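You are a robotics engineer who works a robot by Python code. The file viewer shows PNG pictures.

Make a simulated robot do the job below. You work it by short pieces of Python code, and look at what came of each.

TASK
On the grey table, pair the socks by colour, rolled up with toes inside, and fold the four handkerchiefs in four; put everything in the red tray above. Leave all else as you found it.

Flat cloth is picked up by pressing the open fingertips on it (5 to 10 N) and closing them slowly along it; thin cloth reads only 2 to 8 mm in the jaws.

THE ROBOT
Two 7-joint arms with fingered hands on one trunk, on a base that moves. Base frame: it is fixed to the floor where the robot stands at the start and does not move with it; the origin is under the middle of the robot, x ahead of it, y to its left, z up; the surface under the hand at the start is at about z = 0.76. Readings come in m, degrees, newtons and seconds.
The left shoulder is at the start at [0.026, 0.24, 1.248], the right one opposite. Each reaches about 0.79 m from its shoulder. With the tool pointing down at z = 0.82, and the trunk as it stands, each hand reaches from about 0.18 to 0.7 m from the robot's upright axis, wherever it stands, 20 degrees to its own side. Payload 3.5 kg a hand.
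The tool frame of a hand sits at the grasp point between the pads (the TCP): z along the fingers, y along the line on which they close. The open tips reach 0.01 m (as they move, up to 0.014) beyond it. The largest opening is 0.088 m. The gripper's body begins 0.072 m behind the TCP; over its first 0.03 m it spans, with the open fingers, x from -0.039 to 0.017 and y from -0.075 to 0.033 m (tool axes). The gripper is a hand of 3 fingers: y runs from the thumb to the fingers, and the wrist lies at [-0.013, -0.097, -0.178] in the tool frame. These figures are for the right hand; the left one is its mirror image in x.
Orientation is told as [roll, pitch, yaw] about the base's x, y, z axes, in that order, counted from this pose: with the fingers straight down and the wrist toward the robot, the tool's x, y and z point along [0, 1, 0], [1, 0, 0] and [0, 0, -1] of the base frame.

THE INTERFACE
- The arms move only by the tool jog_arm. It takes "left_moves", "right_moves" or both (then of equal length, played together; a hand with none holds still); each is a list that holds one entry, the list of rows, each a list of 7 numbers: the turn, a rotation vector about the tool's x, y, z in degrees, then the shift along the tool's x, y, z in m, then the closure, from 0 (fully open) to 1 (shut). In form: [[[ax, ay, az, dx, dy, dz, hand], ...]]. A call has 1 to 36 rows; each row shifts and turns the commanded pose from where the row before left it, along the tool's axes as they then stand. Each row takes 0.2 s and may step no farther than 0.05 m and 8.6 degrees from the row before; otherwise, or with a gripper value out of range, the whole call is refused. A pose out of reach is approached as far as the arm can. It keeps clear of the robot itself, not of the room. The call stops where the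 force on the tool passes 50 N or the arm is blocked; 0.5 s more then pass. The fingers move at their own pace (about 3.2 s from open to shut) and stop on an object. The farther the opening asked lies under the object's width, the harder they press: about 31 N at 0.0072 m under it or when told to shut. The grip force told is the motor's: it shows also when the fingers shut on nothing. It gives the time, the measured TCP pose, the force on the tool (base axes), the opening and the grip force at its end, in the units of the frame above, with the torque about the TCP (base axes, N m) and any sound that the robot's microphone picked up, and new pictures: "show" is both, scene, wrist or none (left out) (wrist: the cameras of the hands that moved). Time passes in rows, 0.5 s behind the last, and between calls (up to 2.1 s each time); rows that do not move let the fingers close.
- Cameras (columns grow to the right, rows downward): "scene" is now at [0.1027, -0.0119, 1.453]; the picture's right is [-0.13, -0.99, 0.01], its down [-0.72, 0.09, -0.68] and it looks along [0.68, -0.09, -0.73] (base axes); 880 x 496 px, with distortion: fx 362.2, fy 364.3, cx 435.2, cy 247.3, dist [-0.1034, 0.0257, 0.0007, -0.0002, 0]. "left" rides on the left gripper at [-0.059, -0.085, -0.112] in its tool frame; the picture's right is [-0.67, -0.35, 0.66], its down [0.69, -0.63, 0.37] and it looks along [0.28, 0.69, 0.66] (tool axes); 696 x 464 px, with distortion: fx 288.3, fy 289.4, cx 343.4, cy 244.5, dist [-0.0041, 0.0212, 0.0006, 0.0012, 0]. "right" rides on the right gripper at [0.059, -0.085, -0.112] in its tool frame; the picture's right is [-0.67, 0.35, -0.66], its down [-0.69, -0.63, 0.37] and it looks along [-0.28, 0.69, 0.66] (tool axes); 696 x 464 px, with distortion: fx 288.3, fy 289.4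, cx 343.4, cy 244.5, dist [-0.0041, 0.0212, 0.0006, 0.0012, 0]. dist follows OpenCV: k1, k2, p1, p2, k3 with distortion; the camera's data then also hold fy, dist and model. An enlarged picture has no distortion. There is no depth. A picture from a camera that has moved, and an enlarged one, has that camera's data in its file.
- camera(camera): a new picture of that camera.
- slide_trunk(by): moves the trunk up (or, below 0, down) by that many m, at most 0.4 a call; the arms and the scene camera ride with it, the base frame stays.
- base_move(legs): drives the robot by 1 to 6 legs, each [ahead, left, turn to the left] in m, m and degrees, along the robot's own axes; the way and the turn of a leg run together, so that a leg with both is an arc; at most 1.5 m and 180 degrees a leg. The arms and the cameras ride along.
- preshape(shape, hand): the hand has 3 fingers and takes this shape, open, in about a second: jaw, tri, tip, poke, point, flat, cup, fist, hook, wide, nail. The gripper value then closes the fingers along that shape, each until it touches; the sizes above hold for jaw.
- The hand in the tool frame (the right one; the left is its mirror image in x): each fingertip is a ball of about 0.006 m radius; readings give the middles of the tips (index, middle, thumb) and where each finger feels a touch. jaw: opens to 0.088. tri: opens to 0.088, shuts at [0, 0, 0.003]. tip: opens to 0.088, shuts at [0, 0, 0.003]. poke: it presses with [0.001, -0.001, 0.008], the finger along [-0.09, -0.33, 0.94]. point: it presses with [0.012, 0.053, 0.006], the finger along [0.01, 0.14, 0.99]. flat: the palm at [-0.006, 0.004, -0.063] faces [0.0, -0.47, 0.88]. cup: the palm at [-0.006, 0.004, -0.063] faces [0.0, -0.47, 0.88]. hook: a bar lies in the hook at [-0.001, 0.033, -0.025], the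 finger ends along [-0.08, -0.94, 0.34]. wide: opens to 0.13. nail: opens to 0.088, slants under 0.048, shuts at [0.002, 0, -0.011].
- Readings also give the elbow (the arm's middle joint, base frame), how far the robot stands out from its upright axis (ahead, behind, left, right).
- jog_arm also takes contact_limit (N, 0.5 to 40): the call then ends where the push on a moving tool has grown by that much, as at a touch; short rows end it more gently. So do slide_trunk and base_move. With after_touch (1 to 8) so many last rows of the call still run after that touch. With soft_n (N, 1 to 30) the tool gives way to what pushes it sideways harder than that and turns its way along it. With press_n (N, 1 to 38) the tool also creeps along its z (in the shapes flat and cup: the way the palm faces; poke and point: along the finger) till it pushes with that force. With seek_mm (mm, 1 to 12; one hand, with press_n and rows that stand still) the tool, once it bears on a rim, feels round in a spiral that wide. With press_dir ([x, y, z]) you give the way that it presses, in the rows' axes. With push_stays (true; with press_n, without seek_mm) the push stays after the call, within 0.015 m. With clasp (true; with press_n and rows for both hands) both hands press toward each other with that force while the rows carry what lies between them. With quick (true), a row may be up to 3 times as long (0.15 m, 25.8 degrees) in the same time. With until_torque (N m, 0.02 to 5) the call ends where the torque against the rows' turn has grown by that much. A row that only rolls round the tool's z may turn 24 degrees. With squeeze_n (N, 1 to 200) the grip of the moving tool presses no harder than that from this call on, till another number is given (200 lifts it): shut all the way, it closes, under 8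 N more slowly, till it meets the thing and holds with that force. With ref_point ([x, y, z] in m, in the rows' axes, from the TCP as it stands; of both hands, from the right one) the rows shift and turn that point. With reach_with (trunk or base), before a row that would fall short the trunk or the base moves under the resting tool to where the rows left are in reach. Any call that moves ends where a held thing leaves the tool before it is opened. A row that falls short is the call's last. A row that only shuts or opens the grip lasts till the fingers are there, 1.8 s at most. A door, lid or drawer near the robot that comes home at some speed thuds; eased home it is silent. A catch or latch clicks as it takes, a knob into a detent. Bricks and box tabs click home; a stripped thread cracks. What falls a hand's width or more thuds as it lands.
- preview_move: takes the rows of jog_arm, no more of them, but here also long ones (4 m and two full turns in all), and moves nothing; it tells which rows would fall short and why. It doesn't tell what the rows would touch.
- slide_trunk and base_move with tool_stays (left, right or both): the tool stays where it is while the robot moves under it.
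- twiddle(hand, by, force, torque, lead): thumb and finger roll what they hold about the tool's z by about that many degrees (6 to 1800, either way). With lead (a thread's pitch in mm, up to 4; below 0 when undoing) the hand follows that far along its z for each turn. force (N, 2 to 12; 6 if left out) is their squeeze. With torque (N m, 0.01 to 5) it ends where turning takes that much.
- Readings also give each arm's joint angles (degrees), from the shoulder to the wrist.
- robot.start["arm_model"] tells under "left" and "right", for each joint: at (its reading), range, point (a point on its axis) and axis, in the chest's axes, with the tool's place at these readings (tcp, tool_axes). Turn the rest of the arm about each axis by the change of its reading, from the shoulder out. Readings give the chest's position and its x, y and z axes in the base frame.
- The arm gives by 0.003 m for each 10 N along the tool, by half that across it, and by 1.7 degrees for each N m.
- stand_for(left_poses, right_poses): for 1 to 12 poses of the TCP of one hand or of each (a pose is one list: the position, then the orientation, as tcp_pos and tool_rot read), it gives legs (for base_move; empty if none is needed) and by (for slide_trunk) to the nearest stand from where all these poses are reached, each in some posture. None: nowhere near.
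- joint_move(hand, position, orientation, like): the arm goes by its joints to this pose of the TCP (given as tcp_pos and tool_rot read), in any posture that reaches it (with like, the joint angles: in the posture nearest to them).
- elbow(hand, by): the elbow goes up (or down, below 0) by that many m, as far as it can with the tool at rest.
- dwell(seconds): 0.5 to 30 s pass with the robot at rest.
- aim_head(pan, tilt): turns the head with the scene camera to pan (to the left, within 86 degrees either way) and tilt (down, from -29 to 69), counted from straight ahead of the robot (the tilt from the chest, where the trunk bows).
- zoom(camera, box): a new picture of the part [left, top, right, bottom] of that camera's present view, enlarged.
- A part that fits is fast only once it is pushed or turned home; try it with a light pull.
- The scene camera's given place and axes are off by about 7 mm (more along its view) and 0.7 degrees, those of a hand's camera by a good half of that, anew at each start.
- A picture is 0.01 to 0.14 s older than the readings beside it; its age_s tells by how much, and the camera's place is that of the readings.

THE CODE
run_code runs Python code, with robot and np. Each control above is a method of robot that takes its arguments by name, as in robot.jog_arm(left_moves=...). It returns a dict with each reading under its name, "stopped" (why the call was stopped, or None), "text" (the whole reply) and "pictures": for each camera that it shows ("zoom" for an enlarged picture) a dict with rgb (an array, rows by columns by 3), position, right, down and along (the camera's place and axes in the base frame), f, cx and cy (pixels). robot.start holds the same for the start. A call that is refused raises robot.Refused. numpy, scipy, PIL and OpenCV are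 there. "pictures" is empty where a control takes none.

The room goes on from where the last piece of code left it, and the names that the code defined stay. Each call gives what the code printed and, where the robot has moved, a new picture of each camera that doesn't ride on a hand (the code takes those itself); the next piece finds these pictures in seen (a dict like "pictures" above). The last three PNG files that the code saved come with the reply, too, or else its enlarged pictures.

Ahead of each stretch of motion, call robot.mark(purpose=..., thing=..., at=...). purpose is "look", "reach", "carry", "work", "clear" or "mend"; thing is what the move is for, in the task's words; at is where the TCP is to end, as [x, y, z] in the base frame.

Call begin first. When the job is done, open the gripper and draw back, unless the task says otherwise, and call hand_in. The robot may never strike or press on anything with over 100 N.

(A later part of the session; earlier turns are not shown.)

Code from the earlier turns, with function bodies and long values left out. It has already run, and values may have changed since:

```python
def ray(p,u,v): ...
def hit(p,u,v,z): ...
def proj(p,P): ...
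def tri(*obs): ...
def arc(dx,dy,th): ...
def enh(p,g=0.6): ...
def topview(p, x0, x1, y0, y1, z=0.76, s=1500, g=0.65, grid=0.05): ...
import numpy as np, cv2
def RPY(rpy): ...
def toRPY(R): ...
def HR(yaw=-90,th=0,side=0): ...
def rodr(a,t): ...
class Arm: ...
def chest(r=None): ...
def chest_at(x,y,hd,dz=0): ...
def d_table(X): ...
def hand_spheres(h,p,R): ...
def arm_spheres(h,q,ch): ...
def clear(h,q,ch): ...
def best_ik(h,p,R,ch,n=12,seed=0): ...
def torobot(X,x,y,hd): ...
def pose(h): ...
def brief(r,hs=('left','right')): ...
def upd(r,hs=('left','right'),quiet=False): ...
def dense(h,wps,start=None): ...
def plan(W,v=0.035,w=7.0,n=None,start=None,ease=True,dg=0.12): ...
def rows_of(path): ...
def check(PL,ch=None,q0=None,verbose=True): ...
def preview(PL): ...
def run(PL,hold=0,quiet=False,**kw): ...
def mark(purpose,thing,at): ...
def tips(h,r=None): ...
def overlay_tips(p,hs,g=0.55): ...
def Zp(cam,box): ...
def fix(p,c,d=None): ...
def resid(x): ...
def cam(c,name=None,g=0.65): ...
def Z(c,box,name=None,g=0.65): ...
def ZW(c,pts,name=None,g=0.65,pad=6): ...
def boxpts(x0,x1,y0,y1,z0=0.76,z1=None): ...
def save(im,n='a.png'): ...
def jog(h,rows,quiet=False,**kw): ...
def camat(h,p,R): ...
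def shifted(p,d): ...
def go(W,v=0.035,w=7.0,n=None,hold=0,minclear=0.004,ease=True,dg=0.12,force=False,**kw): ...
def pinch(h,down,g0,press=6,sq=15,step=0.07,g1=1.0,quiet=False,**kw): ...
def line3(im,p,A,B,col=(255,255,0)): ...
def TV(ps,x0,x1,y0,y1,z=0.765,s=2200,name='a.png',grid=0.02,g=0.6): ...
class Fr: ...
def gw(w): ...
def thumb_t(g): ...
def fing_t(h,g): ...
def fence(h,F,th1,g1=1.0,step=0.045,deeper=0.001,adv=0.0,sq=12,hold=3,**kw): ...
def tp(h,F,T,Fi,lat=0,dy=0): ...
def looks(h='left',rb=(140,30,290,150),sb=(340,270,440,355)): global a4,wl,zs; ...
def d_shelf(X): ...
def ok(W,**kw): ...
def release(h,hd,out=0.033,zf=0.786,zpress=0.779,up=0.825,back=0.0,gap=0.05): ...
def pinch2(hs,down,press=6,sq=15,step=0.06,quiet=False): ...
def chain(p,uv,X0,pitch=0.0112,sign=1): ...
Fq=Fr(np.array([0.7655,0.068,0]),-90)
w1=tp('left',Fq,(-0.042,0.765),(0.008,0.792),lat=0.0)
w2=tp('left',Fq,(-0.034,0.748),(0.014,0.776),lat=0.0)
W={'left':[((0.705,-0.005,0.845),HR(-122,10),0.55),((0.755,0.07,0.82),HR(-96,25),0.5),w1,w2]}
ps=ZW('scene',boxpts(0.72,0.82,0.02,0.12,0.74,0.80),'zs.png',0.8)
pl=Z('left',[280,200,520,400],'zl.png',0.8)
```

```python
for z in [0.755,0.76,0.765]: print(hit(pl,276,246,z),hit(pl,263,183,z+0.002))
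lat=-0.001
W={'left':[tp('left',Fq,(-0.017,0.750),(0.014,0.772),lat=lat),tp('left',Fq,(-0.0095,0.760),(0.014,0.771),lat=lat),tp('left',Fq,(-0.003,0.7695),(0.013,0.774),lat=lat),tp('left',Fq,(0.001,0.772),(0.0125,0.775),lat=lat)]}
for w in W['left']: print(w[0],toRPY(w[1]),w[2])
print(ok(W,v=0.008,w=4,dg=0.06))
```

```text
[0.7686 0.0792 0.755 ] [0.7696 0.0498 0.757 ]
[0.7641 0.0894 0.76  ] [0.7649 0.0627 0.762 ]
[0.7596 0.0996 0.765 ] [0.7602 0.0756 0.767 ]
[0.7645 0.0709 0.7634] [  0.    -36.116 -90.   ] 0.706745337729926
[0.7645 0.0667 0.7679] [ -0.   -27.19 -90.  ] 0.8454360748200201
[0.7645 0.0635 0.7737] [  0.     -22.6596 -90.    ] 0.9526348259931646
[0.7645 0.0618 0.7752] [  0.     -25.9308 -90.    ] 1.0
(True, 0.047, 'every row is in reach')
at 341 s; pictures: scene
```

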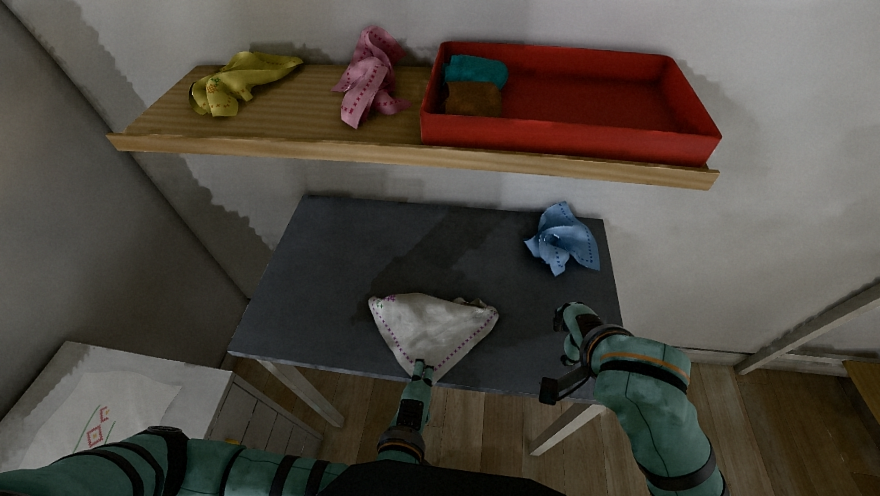

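```python
W['left'][2]=(W['left'][2][0],HR(-90,25),W['left'][2][2])
PL=plan(W,v=0.008,w=4,dg=0.06,ease=False); print([round(a[2],3) for a in PL['left']])
r=go(W,v=0.008,w=4,dg=0.06,ease=False,hold=4,squeeze_n=20)
print(tips('left'))
pl=Z('left',[280,200,520,400],'zl.png',0.8); ps=ZW('scene',boxpts(0.72,0.82,0.02,0.12,0.74,0.80),'zs.png',0.8)
```

```text
[0.505, 0.56, 0.615, 0.67, 0.725, 0.78, 0.835, 0.89, 0.945, 1.0]
L p [0.7651, 0.062, 0.7758] rot [0.1, -25.9, -90.0] F [-1.9, -1.8, -1.1] w 0.0 gf 20.3 q [21.1, 30.2, -79.1, 117.4, -10.0, -104.7, 121.4]
  > left joints allow a turn about the tool's z of: [180.0, -60.0]
[[0.7602 0.0589 0.7735]
 [0.7739 0.0612 0.7726]
 [0.7671 0.0638 0.7713]]
at 344 s; pictures: scene, zl.png, zs.png
```

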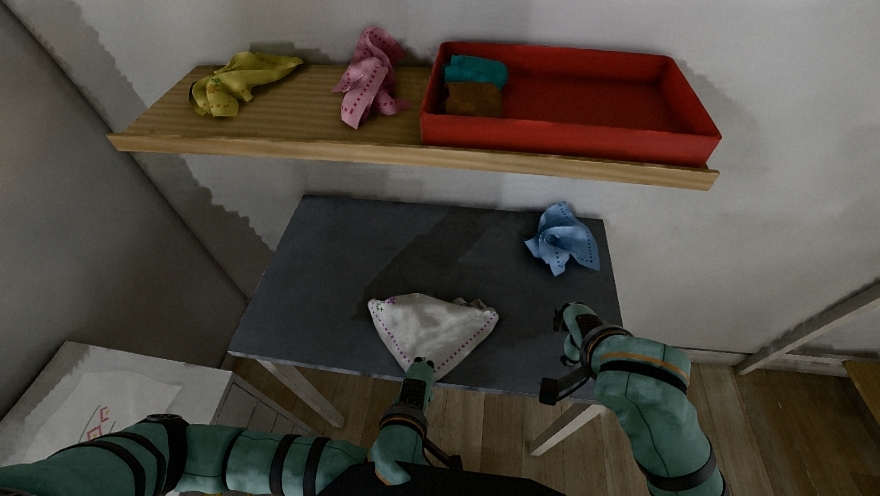

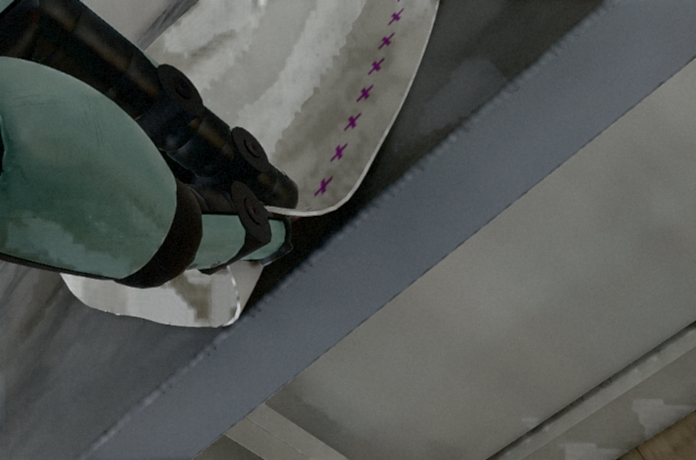

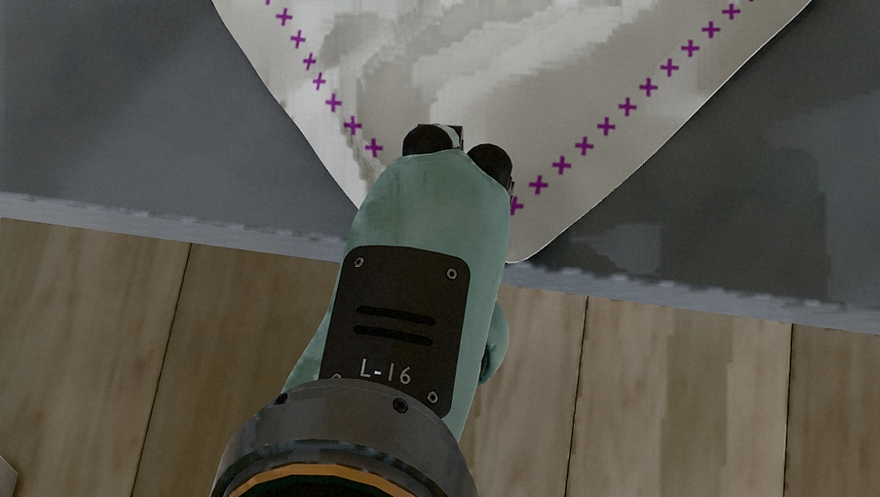

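```python
W={'left':[((0.768,0.05,0.83),HR(-90,22),None),((0.79,0.01,0.94),HR(-85,12),None),((0.81,-0.01,1.05),HR(-80,8),None)],
   'right':[((0.57,0.028,0.882),HR(-86,4,12),0.58),((0.60,0.035,0.885),HR(-88,2,42),0.55),((0.64,0.04,0.885),HR(-90,0,72),0.5)]}
print(ok(W))
mark('work','shake out the white handkerchief',[0.81,-0.01,1.05])
r=go(W,hold=3,squeeze_n=10)
print(tips('left'))
ps=ZW('scene',boxpts(0.65,0.92,-0.08,0.12,0.76,1.07),'zs.png',0.8); pl=cam('left','l0.png',0.8); pr=cam('right','r0.png',0.8)
```

```text
(False, 0.054, "left hand would fall short: row 10, 11, 12 (row 10: the arm would meet the robot's body; short by 0.006 m and 0.0 degrees; another posture of the arm ")
left rows 12 clear shelf/table/wall [0.077 0.054 0.333] at [11  0 12] ikerr 0.0022 qend [  32.  -21.  -15.  137.   30. -162.   74.]
right rows 12 clear shelf/table/wall [0.152 0.108 0.363] at [ 0 12  0] ikerr 0.0001 qend [-11.  16. -15. 121.  78. -49.  38.]
arm-arm 0.091 at 4
Traceback (most recent call last):
  File "code127", line 5, in <module>
    r=go(W,hold=3,squeeze_n=10)
  File "code32", line 7, in go
    if 'every row' not in tx and not force: check(PL); raise RuntimeError(tx)
                                                       ^^^^^^^^^^^^^^^^^^^^^^
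RuntimeError: left hand would fall short: row 10, 11, 12 (row 10: the arm would meet the robot's body; short by 0.006 m and 0.0 degrees; another posture of the arm reaches the last pose; with reach_with the robot looks for a place from which the rows are in reach)
left fingertips at the last pose, as now bent (base frame): [[0.804, -0.012, 1.047], [0.818, -0.007, 1.047], [0.809, -0.006, 1.046]]
right fingertips at the last pose, as now bent (base frame): [[0.645, 0.017, 0.889], [0.64, 0.017, 0.876], [0.643, 0.064, 0.884]]
at 344 s; pictures: scene
```

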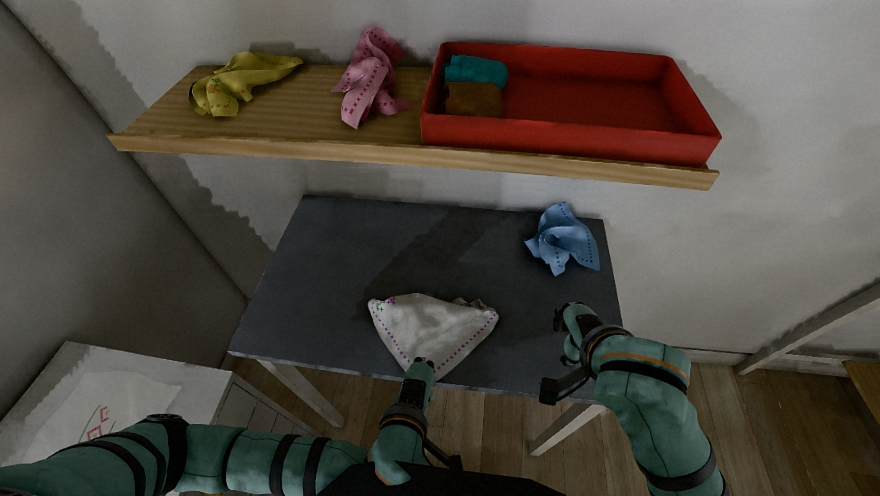

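```python
for end,Rr in [((0.81,-0.03,1.05),HR(-85,18)),((0.81,-0.03,1.05),HR(-90,12)),((0.81,-0.04,1.05),HR(-80,22)),((0.83,-0.03,1.05),HR(-95,10)),((0.79,-0.04,1.05),HR(-90,10,-20)),((0.81,-0.04,1.05),HR(-75,30))]:
    W['left']=[((0.768,0.05,0.83),HR(-90,22),None),((0.79,0.0,0.94),HR(-90,18),None),(end,Rr,None)]
    print(end,toRPY(Rr),ok(W))
```

```text
(0.81, -0.03, 1.05) [  0. -18. -85.] (True, 0.054, 'every row is in reach')
(0.81, -0.03, 1.05) [  0. -12. -90.] (True, 0.054, 'every row is in reach')
(0.81, -0.04, 1.05) [  0. -22. -80.] (True, 0.054, 'every row is in reach')
(0.83, -0.03, 1.05) [  0. -10. -95.] (True, 0.054, 'every row is in reach')
(0.79, -0.04, 1.05) [-20.2836  -9.3913 -86.5488] (True, 0.047, 'every row is in reach')
(0.81, -0.04, 1.05) [  0. -30. -75.] (True, 0.054, 'every row is in reach')
at 344 s; pictures: scene
```

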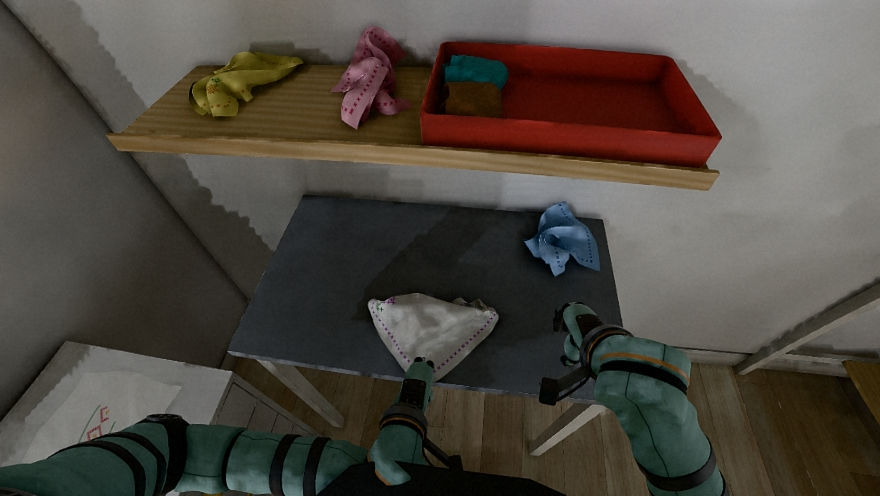

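```python
W['left']=[((0.768,0.05,0.83),HR(-90,22),None),((0.79,0.0,0.94),HR(-90,18),None),((0.81,-0.035,1.065),HR(-85,18),None)]
W['right'][-1]=((0.64,0.02,0.89),HR(-90,0,72),0.5)
mark('work','shake out the white handkerchief',[0.81,-0.035,1.065])
r=go(W,hold=3,squeeze_n=10)
print(tips('left'))
ps=ZW('scene',boxpts(0.65,0.92,-0.08,0.12,0.76,1.07),'zs.png',0.8); pl=cam('left','l0.png',0.8); pr=cam('right','r0.png',0.8)
```

```text
L p [0.8093, -0.0357, 1.0648] rot [0.2, -18.2, -85.1] F [-1.1, -0.6, -3.7] w 0.0 gf 9.6 q [36.5, -1.8, -20.6, 138.7, 48.8, -162.0, 90.7]
R p [0.6391, 0.0197, 0.8902] rot [72.0, 0.0, -90.1] F [-1.4, 1.3, 2.5] w 0.0422 gf 0.0 q [-7.2, 14.7, -12.8, 119.7, 77.7, -51.6, 40.0]
  > left joints allow a turn about the tool's z of: [340.0, -20.0]
  > right joints allow a turn about the tool's z of: [80.0, -270.0]
[[ 0.8037 -0.0383  1.062 ]
 [ 0.8172 -0.036   1.0614]
 [ 0.8095 -0.034   1.0625]]
at 349 s; pictures: scene, zs.png, l0.png, r0.png
```

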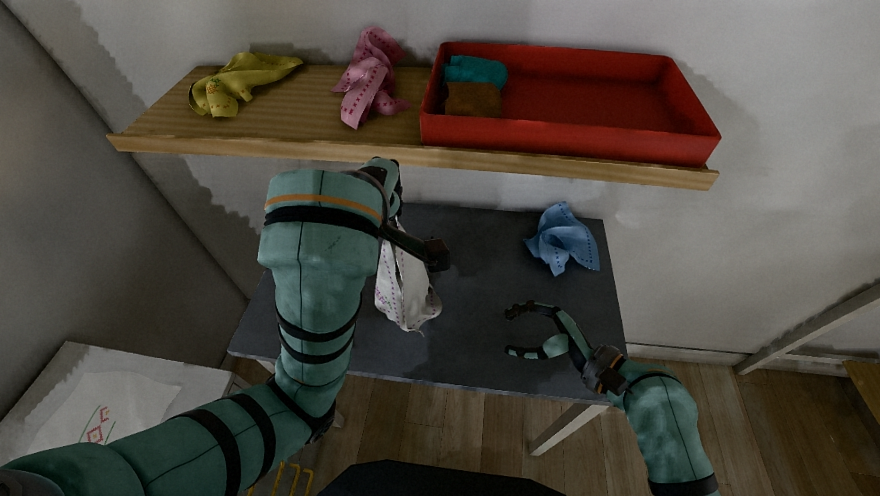

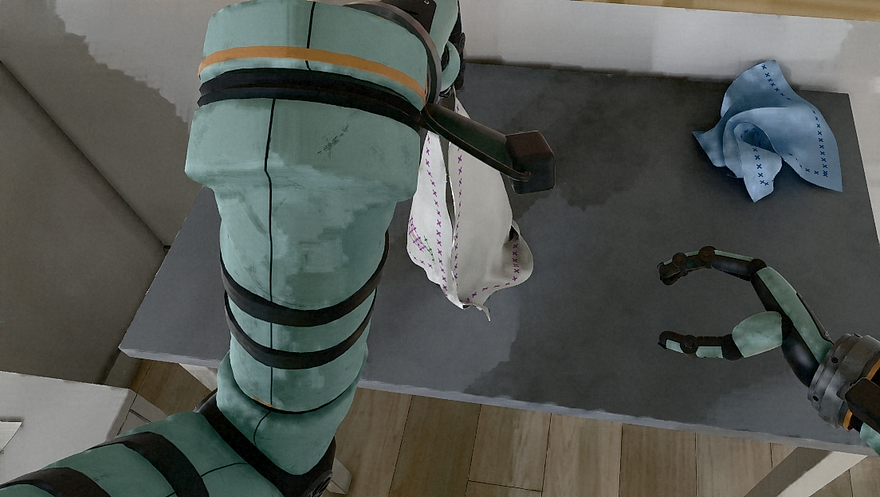

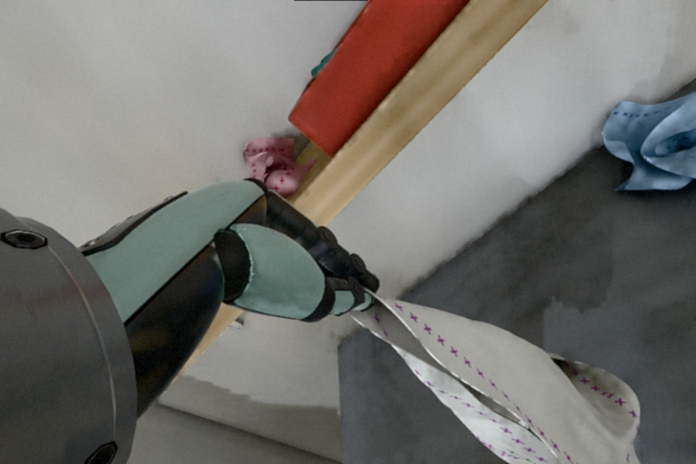

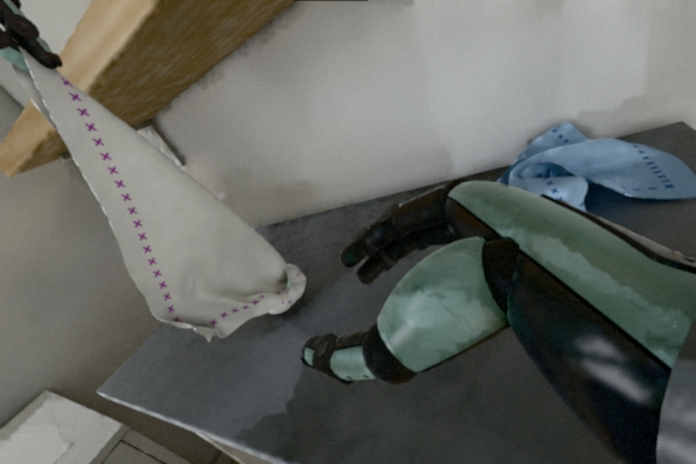

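```python
zr=Z('right',[130,220,330,360],'zr.png',0.7); zs=ZW('scene',boxpts(0.75,0.86,-0.07,0.03,0.82,0.90),'zs.png',0.7); zl=Z('left',[440,300,696,464],'zl.png',0.7)
```

```text
at 351 s; pictures: zr.png, zs.png, zl.png
```

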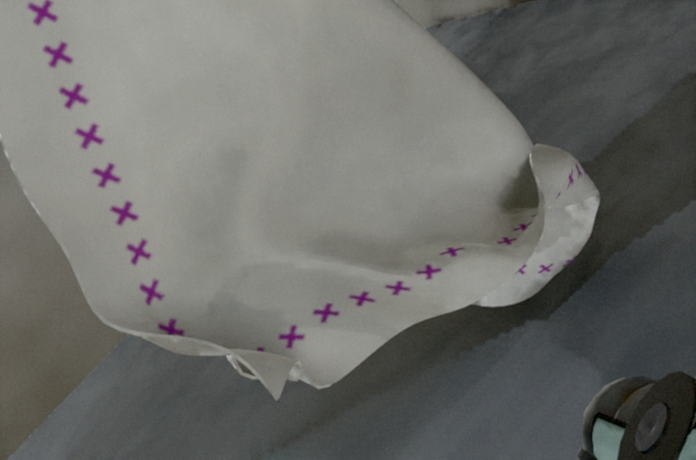

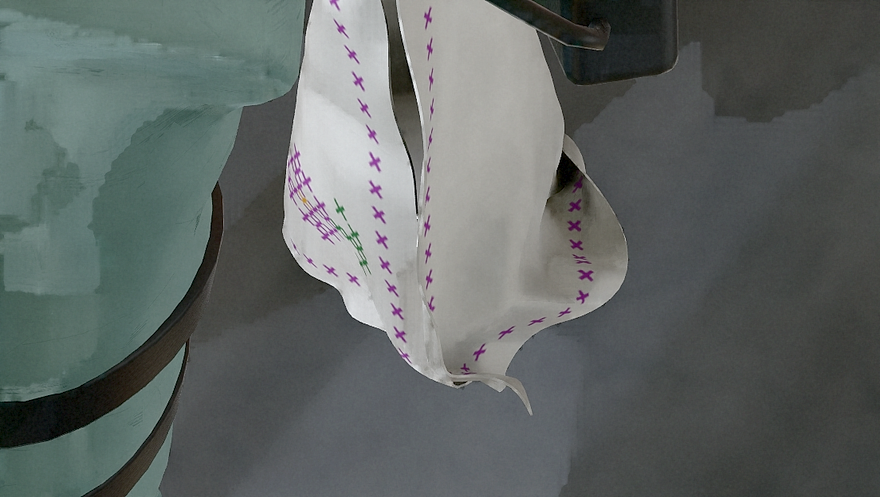

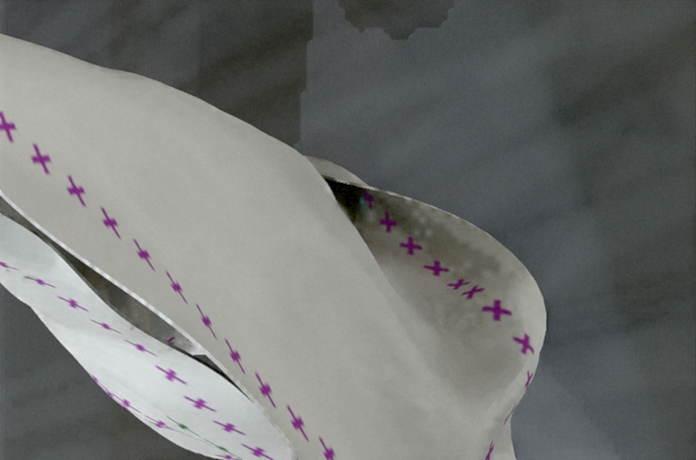

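```python
print('tip',tri((zr,278,399),(zs,531,414)))
print('kink',tri((zr,105,322),(zs,450,378)), tri((zr,296,362),(zs,516,380)),tri((zr,325,387),(zs,500,390)))
for u,v in [((290,336),(479,351)),((326,312),(506,331)),((361,298),(537,321)),((397,288),(566,312)),((428,271),(582,297)),((452,251),(586,275))]: print(tri((zr,*u),(zs,*v)))
A=[(171,328),(152,292),(139,252),(125,212),(106,175),(90,135),(73,96),(58,55),(42,13)]
Bq=[(431,304),(429,279),(428,253),(428,225),(428,195),(429,165),(431,135),(431,108),(431,78),(430,47)]
for k in range(2):
    print(k,[tri((zr,*u),(zs,*v))[1][0] for u,v in zip(A[k:],Bq)])
for u,v in zip(A[1:],Bq): print(tri((zr,*u),(zs,*v)))
zr2=Z('right',[160,295,250,355],'zr.png',0.7); zs2=ZW('scene',boxpts(0.775,0.82,-0.01,0.03,0.83,0.87),'zs.png',0.7)
```

```text
tip (array([0.7738, 0.0318, 0.8601]), [0.0012, 0.0012])
kink (array([0.7942, 0.0388, 0.8955]), [0.0022, 0.0022]) (array([0.7802, 0.0208, 0.859 ]), [0.0014, 0.0014]) (array([0.7866, 0.0179, 0.8444]), [0.0014, 0.0014])
(array([0.7933, 0.0123, 0.8582]), [0.0013, 0.0013])
(array([0.7861, 0.0044, 0.8581]), [0.0014, 0.0014])
(array([ 0.7771, -0.0007,  0.8574]), [0.0015, 0.0015])
(array([ 0.7687, -0.0058,  0.8554]), [0.0013, 0.0013])
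(array([ 0.7646, -0.0131,  0.8532]), [0.0016, 0.0016])
(array([ 0.7646, -0.0224,  0.8508]), [0.0016, 0.0016])
0 [0.0064, 0.0063, 0.0057, 0.0054, 0.0059, 0.006, 0.0063, 0.0058, 0.0056]
1 [0.0028, 0.0021, 0.0016, 0.0019, 0.002, 0.0023, 0.0023, 0.0018]
(array([0.8053, 0.0193, 0.8905]), [0.0028, 0.0028])
(array([0.8057, 0.0152, 0.8995]), [0.0021, 0.0021])
(array([0.8058, 0.0112, 0.9087]), [0.0016, 0.0016])
(array([0.8057, 0.0078, 0.9185]), [0.0019, 0.0019])
(array([0.8057, 0.0037, 0.9281]), [0.002, 0.002])
(array([ 0.8055, -0.0001,  0.9376]), [0.0023, 0.0023])
(array([ 0.8049, -0.0041,  0.947 ]), [0.0023, 0.0023])
(array([ 0.8046, -0.0076,  0.9563]), [0.0018, 0.0018])
at 351 s; pictures: zr.png, zs.png
```

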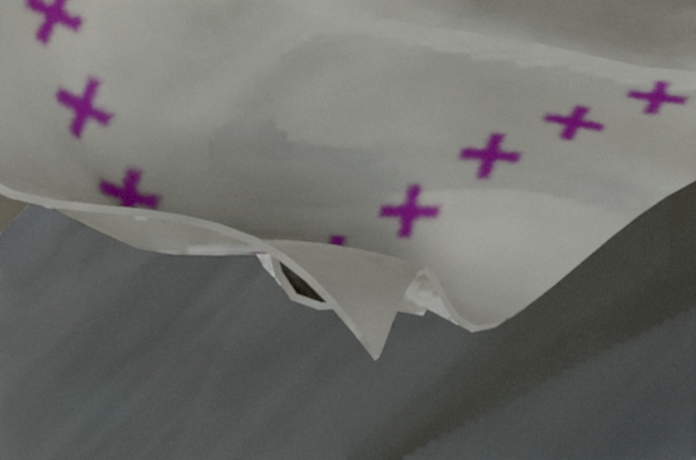

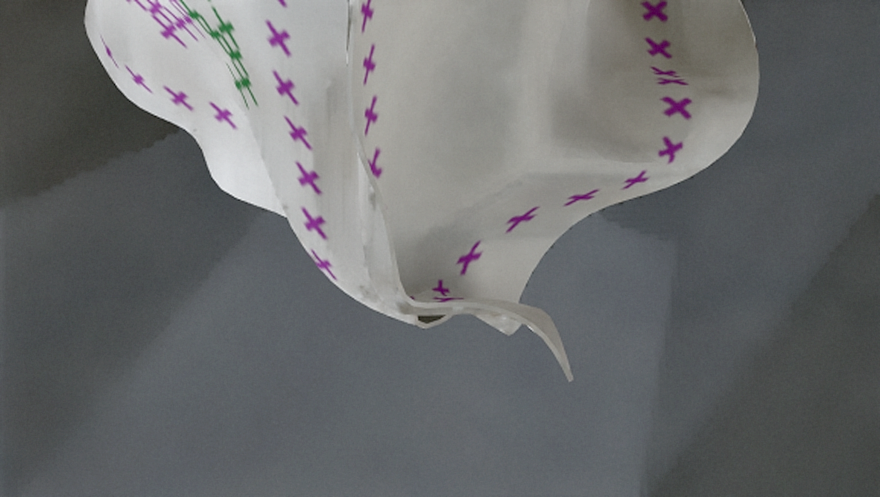

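```python
def poly(pts,n=300):
    pts=np.array(pts,float); s=np.r_[0,np.cumsum(np.linalg.norm(np.diff(pts,axis=0),axis=1))]; t=np.linspace(0,s[-1],n)
    return np.c_[np.interp(t,s,pts[:,0]),np.interp(t,s,pts[:,1])]
def match(pa,pts_a,pb,curve_b):
    cb=poly(curve_b)
    for v in pts_a:
        res=[tri((pb,*u),(pa,*v)) for u in cb]; k=int(np.argmin([r_[1][0] for r_ in res])); print(v,cb[k].round(0),res[k][0].round(4),res[k][1][0])
print(tri((zr2,377,358),(zs2,571,380)))
match(zs2,[(555,335),(520,310),(470,302),(420,300),(400,290)],zr2,[(0,190),(100,208),(200,222),(260,245),(320,290),(377,358)])
print(zr2['position'],zr2['along'])
for u,v in [((338,241),(441,289)),((409,210),(469,258)),((490,155),(521,218)),((129,190),(441,289)),((129,190),(374,163))]: print(tri((zr2,*u),(zs2,*v)))
```

```text
(array([0.7737, 0.0321, 0.8602]), [0.0013, 0.0013])
(555, 335) [335. 308.] [0.7766 0.0292 0.8663] 0.0
(520, 310) [294. 271.] [0.7821 0.0274 0.8698] 0.0
(470, 302) [305. 278.] [0.7909 0.0244 0.8641] 0.0
(420, 300) [327. 298.] [0.8    0.0213 0.8559] 0.0
(400, 290) [316. 287.] [0.8035 0.0201 0.8561] 0.0
[0.5538 0.103  0.9799] [ 0.5414 -0.6943 -0.4742]
(array([0.7962, 0.0192, 0.8606]), [0.0018, 0.0018])
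(array([0.7932, 0.0124, 0.8579]), [0.0015, 0.0015])
(array([0.7861, 0.0046, 0.858 ]), [0.0015, 0.0015])
(array([0.7924, 0.0305, 0.8841]), [0.0016, 0.0016])
(array([0.8072, 0.0185, 0.8813]), [0.0063, 0.0063])
at 351 s; pictures: none, as the robot has not moved
```

```python
P=np.array([0.789,0.021,0.860+0.035])
for hd,th in [(-25,72),(-15,72),(-35,72),(-25,60)]:
    Rr=HR(hd,th)
    W={'left':[((0.81,-0.035,1.10),None,None)],'right':[(P-0.05*Rr[:,2]-0.003*Rr[:,1],Rr,0.6)]}
    print(hd,th,ok(W)); _=check(plan(W))
```

```text
-25 72 (True, 0.065, 'every row is in reach')
left rows 14 clear shelf/table/wall [0.066 0.158 0.319] at [0 0 0] ikerr 0.0002 qend [  41.  -15.  -13.  138.   38. -162.   75.]
right rows 14 clear shelf/table/wall [0.177 0.065 0.352] at [ 3 14  0] ikerr 0.0001 qend [ -7.  -4. -17. 104. 122. -62. -85.]
arm-arm 0.111 at 14
-15 72 (True, 0.056, 'every row is in reach')
left rows 14 clear shelf/table/wall [0.066 0.158 0.319] at [0 0 0] ikerr 0.0002 qend [  41.  -15.  -13.  138.   38. -162.   75.]
right rows 14 clear shelf/table/wall [0.173 0.056 0.352] at [ 7 13  0] ikerr 0.0001 qend [  0.  -1. -14.  98. 127. -72. -77.]
arm-arm 0.127 at 14
-35 72 (True, 0.066, 'every row is in reach')
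left rows 14 clear shelf/table/wall [0.066 0.158 0.319] at [0 0 0] ikerr 0.0002 qend [  41.  -15.  -13.  138.   38. -162.   75.]
right rows 14 clear shelf/table/wall [0.179 0.085 0.352] at [ 1 14  0] ikerr 0.0002 qend [-15.  -6. -22. 107. 120. -51. -97.]
arm-arm 0.094 at 14
-25 60 (True, 0.066, 'every row is in reach')
left rows 14 clear shelf/table/wall [0.066 0.158 0.319] at [0 0 0] ikerr 0.0002 qend [  41.  -15.  -13.  138.   38. -162.   75.]
right rows 14 clear shelf/table/wall [0.167 0.113 0.352] at [7 0 0] ikerr 0.0001 qend [ -2.   8. -26. 114. 100. -43. -66.]
arm-arm 0.105 at 14
at 351 s; pictures: scene
```

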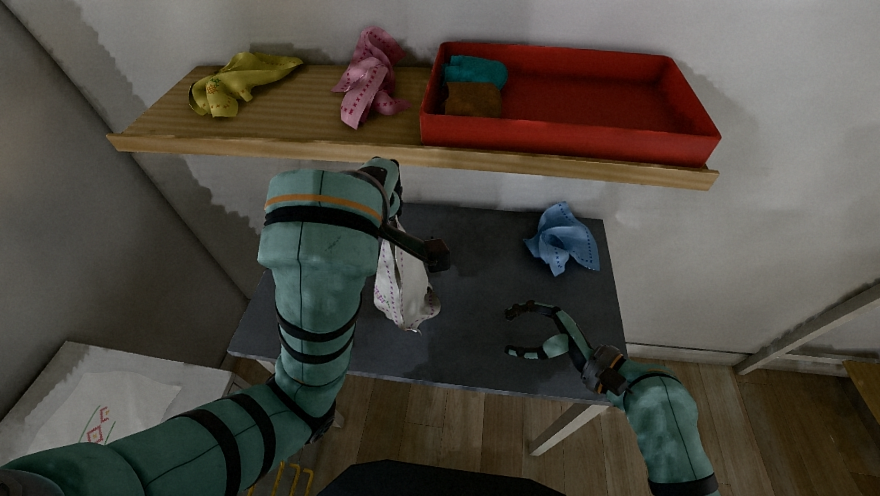

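```python
P=np.array([0.789,0.021,0.860]); Rr=HR(-33,66)
W={'right':[(P-0.045*Rr[:,2]-0.003*Rr[:,1],Rr,0.6)]}
print(ok(W))
mark('reach','second corner of the white handkerchief',W['right'][0][0].tolist())
r=go(W,hold=1,w=8)
pr=cam('right','r0.png',0.7); zr=ZW('right',boxpts(0.765,0.81,-0.01,0.045,0.835,0.89),'zr.png',0.7); zs=ZW('scene',boxpts(0.74,0.83,-0.02,0.05,0.83,0.88),'zs.png',0.7)
```

```text
(True, 0.07, 'every row is in reach')
R p [0.7543, 0.0445, 0.8758] rot [0.0, -65.9, -33.1] F [-0.7, -0.8, 3.7] w 0.0353 gf 0.1 q [-7.5, 6.3, -30.0, 104.9, 123.2, -35.8, -102.2]
  > right joints allow a turn about the tool's z of: [40.0, -360.0]
at 354 s; pictures: scene, r0.png, zr.png, zs.png
```

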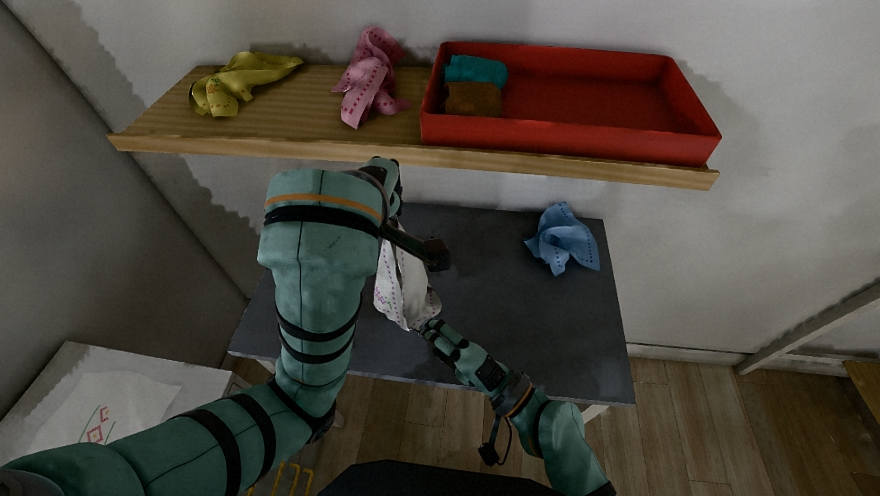

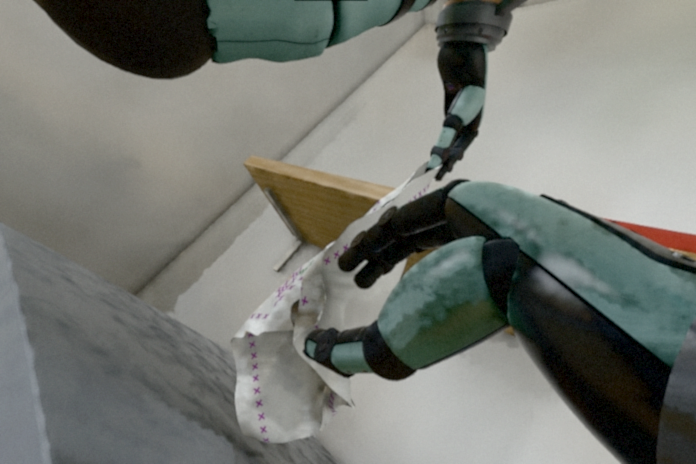

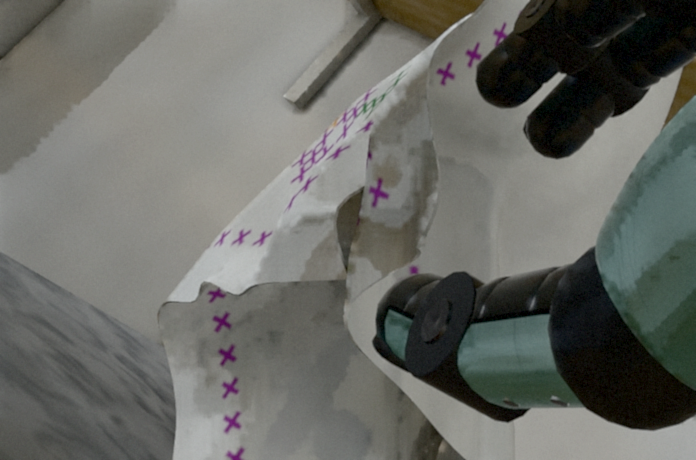

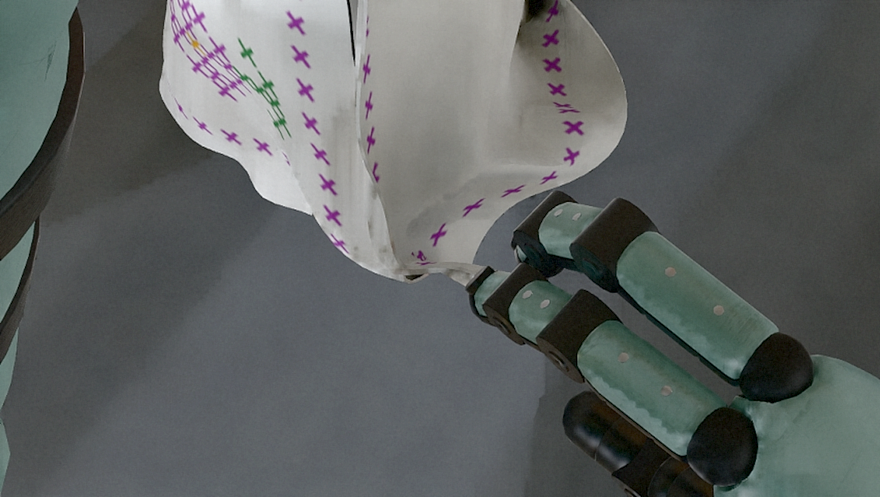

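```python
import cv2
zr=Z('right',[220,240,400,450],None,0.7)
im=np.ascontiguousarray(enh(zr,0.7))
for X,c in [((0.7737,0.032,0.860),(255,0,0)),(P,(0,255,0)),((0.7932,0.0124,0.858),(0,0,255)),((0.7861,0.0046,0.858),(0,0,255)),((0.8053,0.0193,0.8905),(0,0,255)),((0.7866,0.0179,0.8444),(255,255,0))]:
    u,v=proj(zr,np.array([X]))[0]; cv2.circle(im,(int(u),int(v)),4,c,1)
save(cv2.resize(im,None,fx=1.7,fy=1.7,interpolation=cv2.INTER_CUBIC),'a.png'); print(zr['position'],im.shape)
```

```text
[0.6744 0.1664 0.8434] (460, 696, 3)
at 354 s; pictures: a.png
```

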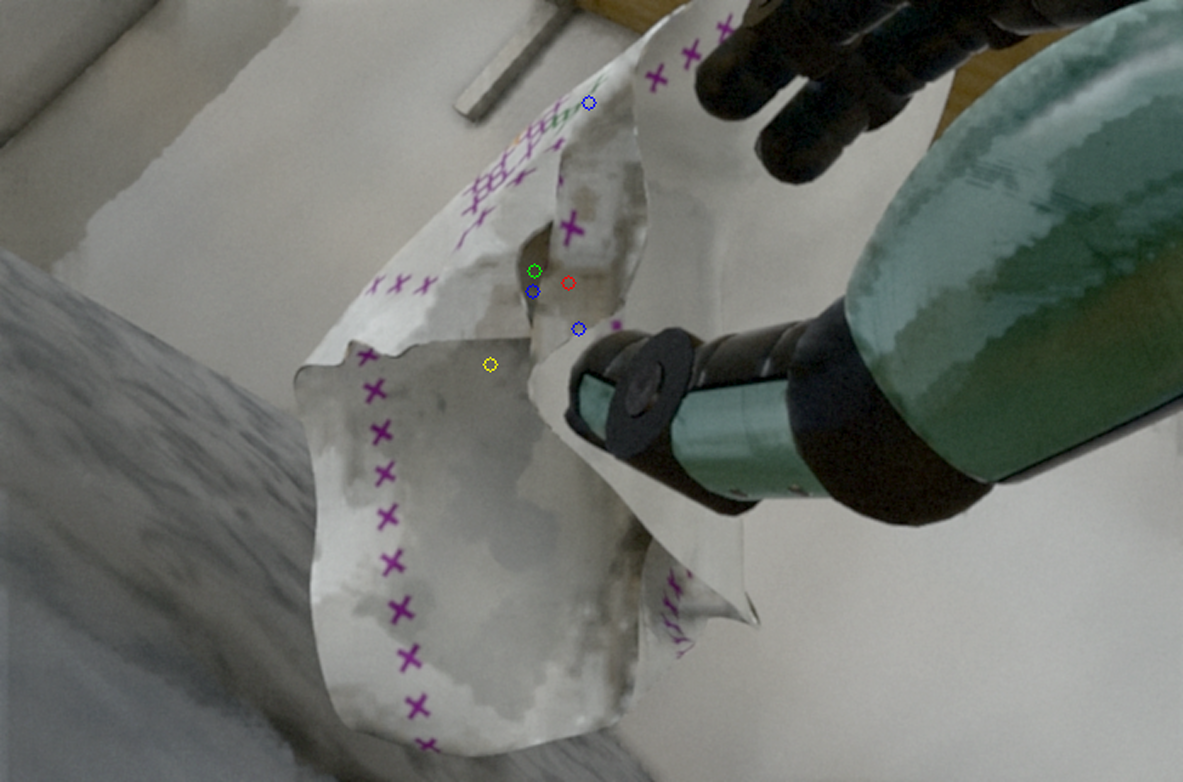

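```python
k=1/1.7
A=[(657,77),(691,54),(725,28)]; Bq=[(376,172),(371,140),(369,105),(367,68),(366,32)]
for j in range(3): print(j,[ (tri((zr,a[0]*k,a[1]*k),(zs,*b))[0].round(4).tolist(),tri((zr,a[0]*k,a[1]*k),(zs,*b))[1][0]) for a,b in zip(A,Bq[j:])])
for a in [(571,228),(616,325),(562,181),(558,146)]:
    print(a)
    for b in [(421,258),(438,234),(473,207),(512,191),(339,244),(332,214),(328,184),(320,153)]:
        X,e=tri((zr,a[0]*k,a[1]*k),(zs,*b))
        if e[0]<0.0035: print('   ',b,X,e[0])
# old right picture + new right picture
print('tip with old views on new image',proj(zr,np.array([[0.7737,0.032,0.860]]))*1.7)
for t in np.linspace(0.20,0.28,5):
    o,d=ray(zr2,377,358); X=o+t*d; print(X.round(4),(proj(zr,np.array([X]))*1.7).round(0),proj(zs,np.array([X])).round(0))
```

```text
0 [([0.7983, 0.02, 0.9007], 0.0018), ([0.7988, 0.0166, 0.9093], 0.0023), ([0.799, 0.0134, 0.9188], 0.0024)]
1 [([0.8014, 0.0144, 0.9028], 0.0006), ([0.8017, 0.0106, 0.9118], 0.0007), ([0.8019, 0.0072, 0.9216], 0.0007)]
2 [([0.8043, 0.0082, 0.9051], 0.0011), ([0.8047, 0.0043, 0.9144], 0.001), ([0.8046, 0.0011, 0.9244], 0.001)]
(571, 228)
    (421, 258) [0.7896 0.0234 0.8685] 0.0022
    (438, 234) [0.789  0.0194 0.8693] 0.0008
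(616, 325)
    (473, 207) [0.7813 0.0065 0.8618] 0.0016
    (512, 191) [0.7767 0.0046 0.8625] 0.0033
(562, 181)
    (421, 258) [0.7908 0.0275 0.8736] 0.0004
    (438, 234) [0.7901 0.0238 0.8745] 0.0034
    (320, 153) [0.815  0.0044 0.8785] 0.0033
(558, 146)
    (421, 258) [0.7914 0.0307 0.8776] 0.0021
    (328, 184) [0.8117 0.0142 0.8817] 0.0023
    (320, 153) [0.8156 0.0083 0.8832] 0.0012
tip with old views on new image [[569.1537 283.7192]]
[0.7227 0.0476 0.8882] [[946. 231.]] [[713. 352.]]
[0.7396 0.0421 0.8791] [[804. 251.]] [[637. 336.]]
[0.7565 0.0365 0.8699] [[682. 268.]] [[565. 321.]]
[0.7734 0.031  0.8607] [[576. 284.]] [[496. 307.]]
[0.7903 0.0255 0.8516] [[483. 297.]] [[430. 293.]]
at 354 s; pictures: none, as the robot has not moved
```

```python
def RZY(z,y):
    z=np.array(z,float); z/=np.linalg.norm(z); y=np.array(y,float); y-=(y@z)*z; y/=np.linalg.norm(y); return np.c_[np.cross(y,z),y,z]
Rr=RZY((0.93,-0.27,-0.25),(-0.2,-0.8,0.55)); P=np.array([0.787,0.023,0.8685])
W={'right':[(P-0.03*Rr[:,2],Rr,0.66),(P-0.002*Rr[:,2],Rr,0.66)]}
print(ok(W,v=0.015))
mark('reach','second corner of the white handkerchief',P.tolist())
r=go(W,hold=1,v=0.015,w=8)
print(tips('right'))
zr=Z('right',[250,210,450,400],'zr.png',0.7); zs=ZW('scene',boxpts(0.74,0.83,-0.02,0.05,0.83,0.88),'zs.png',0.7)
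```

```text
(True, 0.063, 'every row is in reach')
R p [0.7853, 0.024, 0.8685] rot [72.9, -32.3, -96.5] F [-2.2, 0.0, 3.0] w 0.0298 gf 0.1 q [-4.6, 2.9, -35.7, 99.1, 130.6, -14.1, -71.8]
  > right joints allow a turn about the tool's z of: [120.0, -360.0]
[[0.7885 0.0081 0.8832]
 [0.7829 0.0019 0.871 ]
 [0.7898 0.0416 0.8556]]
at 358 s; pictures: scene, zr.png, zs.png
```

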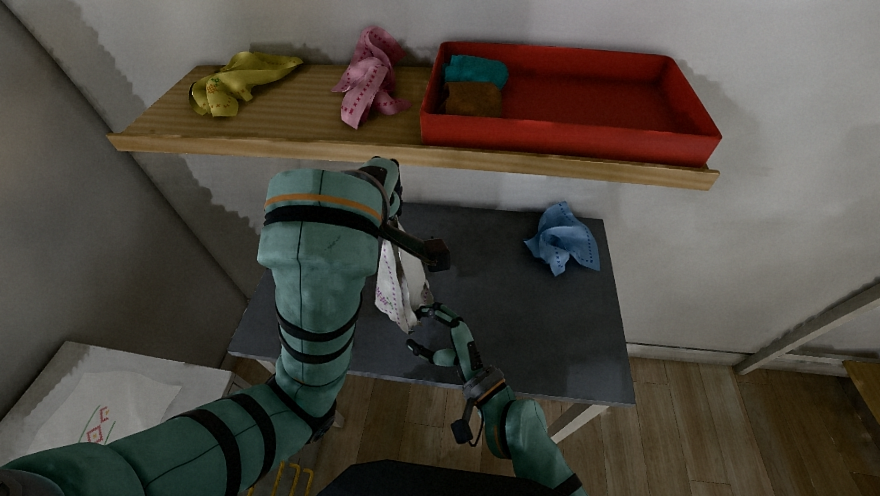

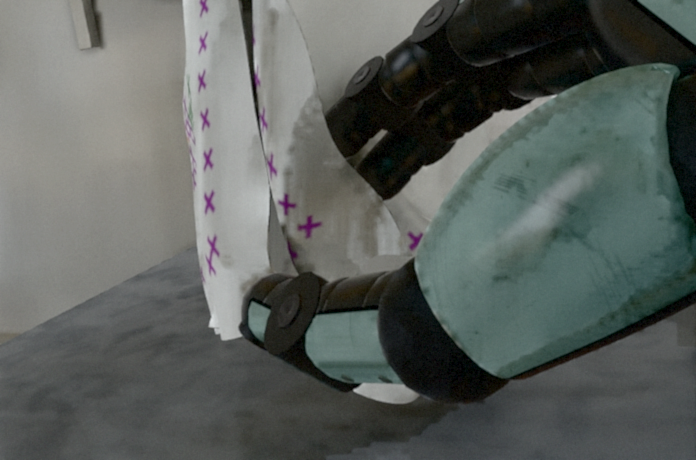

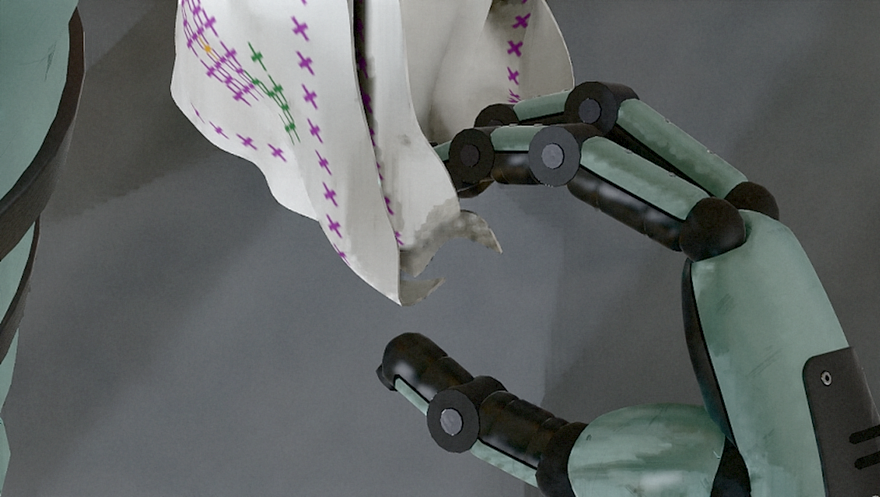

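```python
for a in [(287,204),(271,165),(309,226),(291,250)]:
    for b in [(399,238),(388,206),(380,173)]:
        X,e=tri((zr,*a),(zs,*b))
        if e[0]<0.002: print(a,b,X,e[0])
print('Etip'); match(zs,[(501,251),(460,212)],zr,[(318,100),(335,145),(380,198),(402,250),(410,270)])
print('K',[tri((zr,*a),(zs,*b)) for a,b in [((213,246),(334,227)),((211,266),(344,257)),((209,202),(329,194))]])
for z in [0.83,0.84,0.85,0.86]:
    X=hit(zs,441,281,z); X2=hit(zs,401,304,z); print(X,proj(zr,np.array([X])).round(0),X2,proj(zr,np.array([X2])).round(0))
```

```text
(287, 204) (399, 238) [0.796  0.021  0.8708] 0.0012
(287, 204) (388, 206) [0.8006 0.0129 0.8692] 0.0007
(287, 204) (380, 173) [0.8049 0.0045 0.8676] 0.0001
(271, 165) (399, 238) [0.7946 0.0259 0.8806] 0.0009
(271, 165) (388, 206) [0.799  0.0182 0.8796] 0.0004
(271, 165) (380, 173) [0.8032 0.0103 0.8786] 0.0004
(309, 226) (380, 173) [ 0.8049 -0.0004  0.86  ] 0.0017
(291, 250) (399, 238) [0.7988 0.0163 0.8595] 0.0
(291, 250) (388, 206) [0.8037 0.0077 0.8572] 0.0006
(291, 250) (380, 173) [ 0.8083 -0.0011  0.8549] 0.0015
Etip
(501, 251) [369. 185.] [0.773  0.0235 0.874 ] 0.0
(460, 212) [318. 100.] [0.7808 0.0241 0.8925] 0.0003
K [(array([0.8154, 0.019 , 0.8632]), [0.0024, 0.0024]), (array([0.8122, 0.0249, 0.8603]), [0.0025, 0.0025]), (array([0.8164, 0.0158, 0.873 ]), [0.0025, 0.0025])]
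[0.7915 0.0121 0.83  ] [[352. 368.]] [0.8    0.0192 0.83  ] [[305. 382.]]
[0.79   0.0167 0.84  ] [[341. 334.]] [0.7984 0.0237 0.84  ] [[293. 347.]]
[0.7886 0.0213 0.85  ] [[329. 298.]] [0.7969 0.0282 0.85  ] [[280. 311.]]
[0.7872 0.0259 0.86  ] [[316. 259.]] [0.7953 0.0327 0.86  ] [[266. 272.]]
at 358 s; pictures: none, as the robot has not moved
```

```python
R2=RZY((0.93,-0.27,-0.25),(-0.2,-0.93,0.28)); P=np.array([0.7885,0.0175,0.8655])
W={'right':[(P-0.002*R2[:,2]-0.002*R2[:,1],R2,0.78),(P-0.001*R2[:,2],R2,1.0)]}
r=go(W,hold=4,v=0.01,w=6,dg=0.065,ease=False,squeeze_n=14)
print(tips('right'))
zr=Z('right',[250,210,450,400],'zr.png',0.7); zs=ZW('scene',boxpts(0.74,0.83,-0.02,0.05,0.83,0.88),'zs.png',0.7)
```

```text
R p [0.7875, 0.0179, 0.8659] rot [74.8, -16.2, -101.9] F [-1.6, 0.7, 2.6] w 0.0059 gf 13.8 q [-0.9, 7.6, -43.1, 103.4, 136.2, 8.4, -71.4]
  > right joints allow a turn about the tool's z of: [100.0, -360.0]
[[0.7897 0.0148 0.8723]
 [0.7846 0.0095 0.8586]
 [0.7859 0.0187 0.8647]]
at 362 s; pictures: scene, zr.png, zs.png
```

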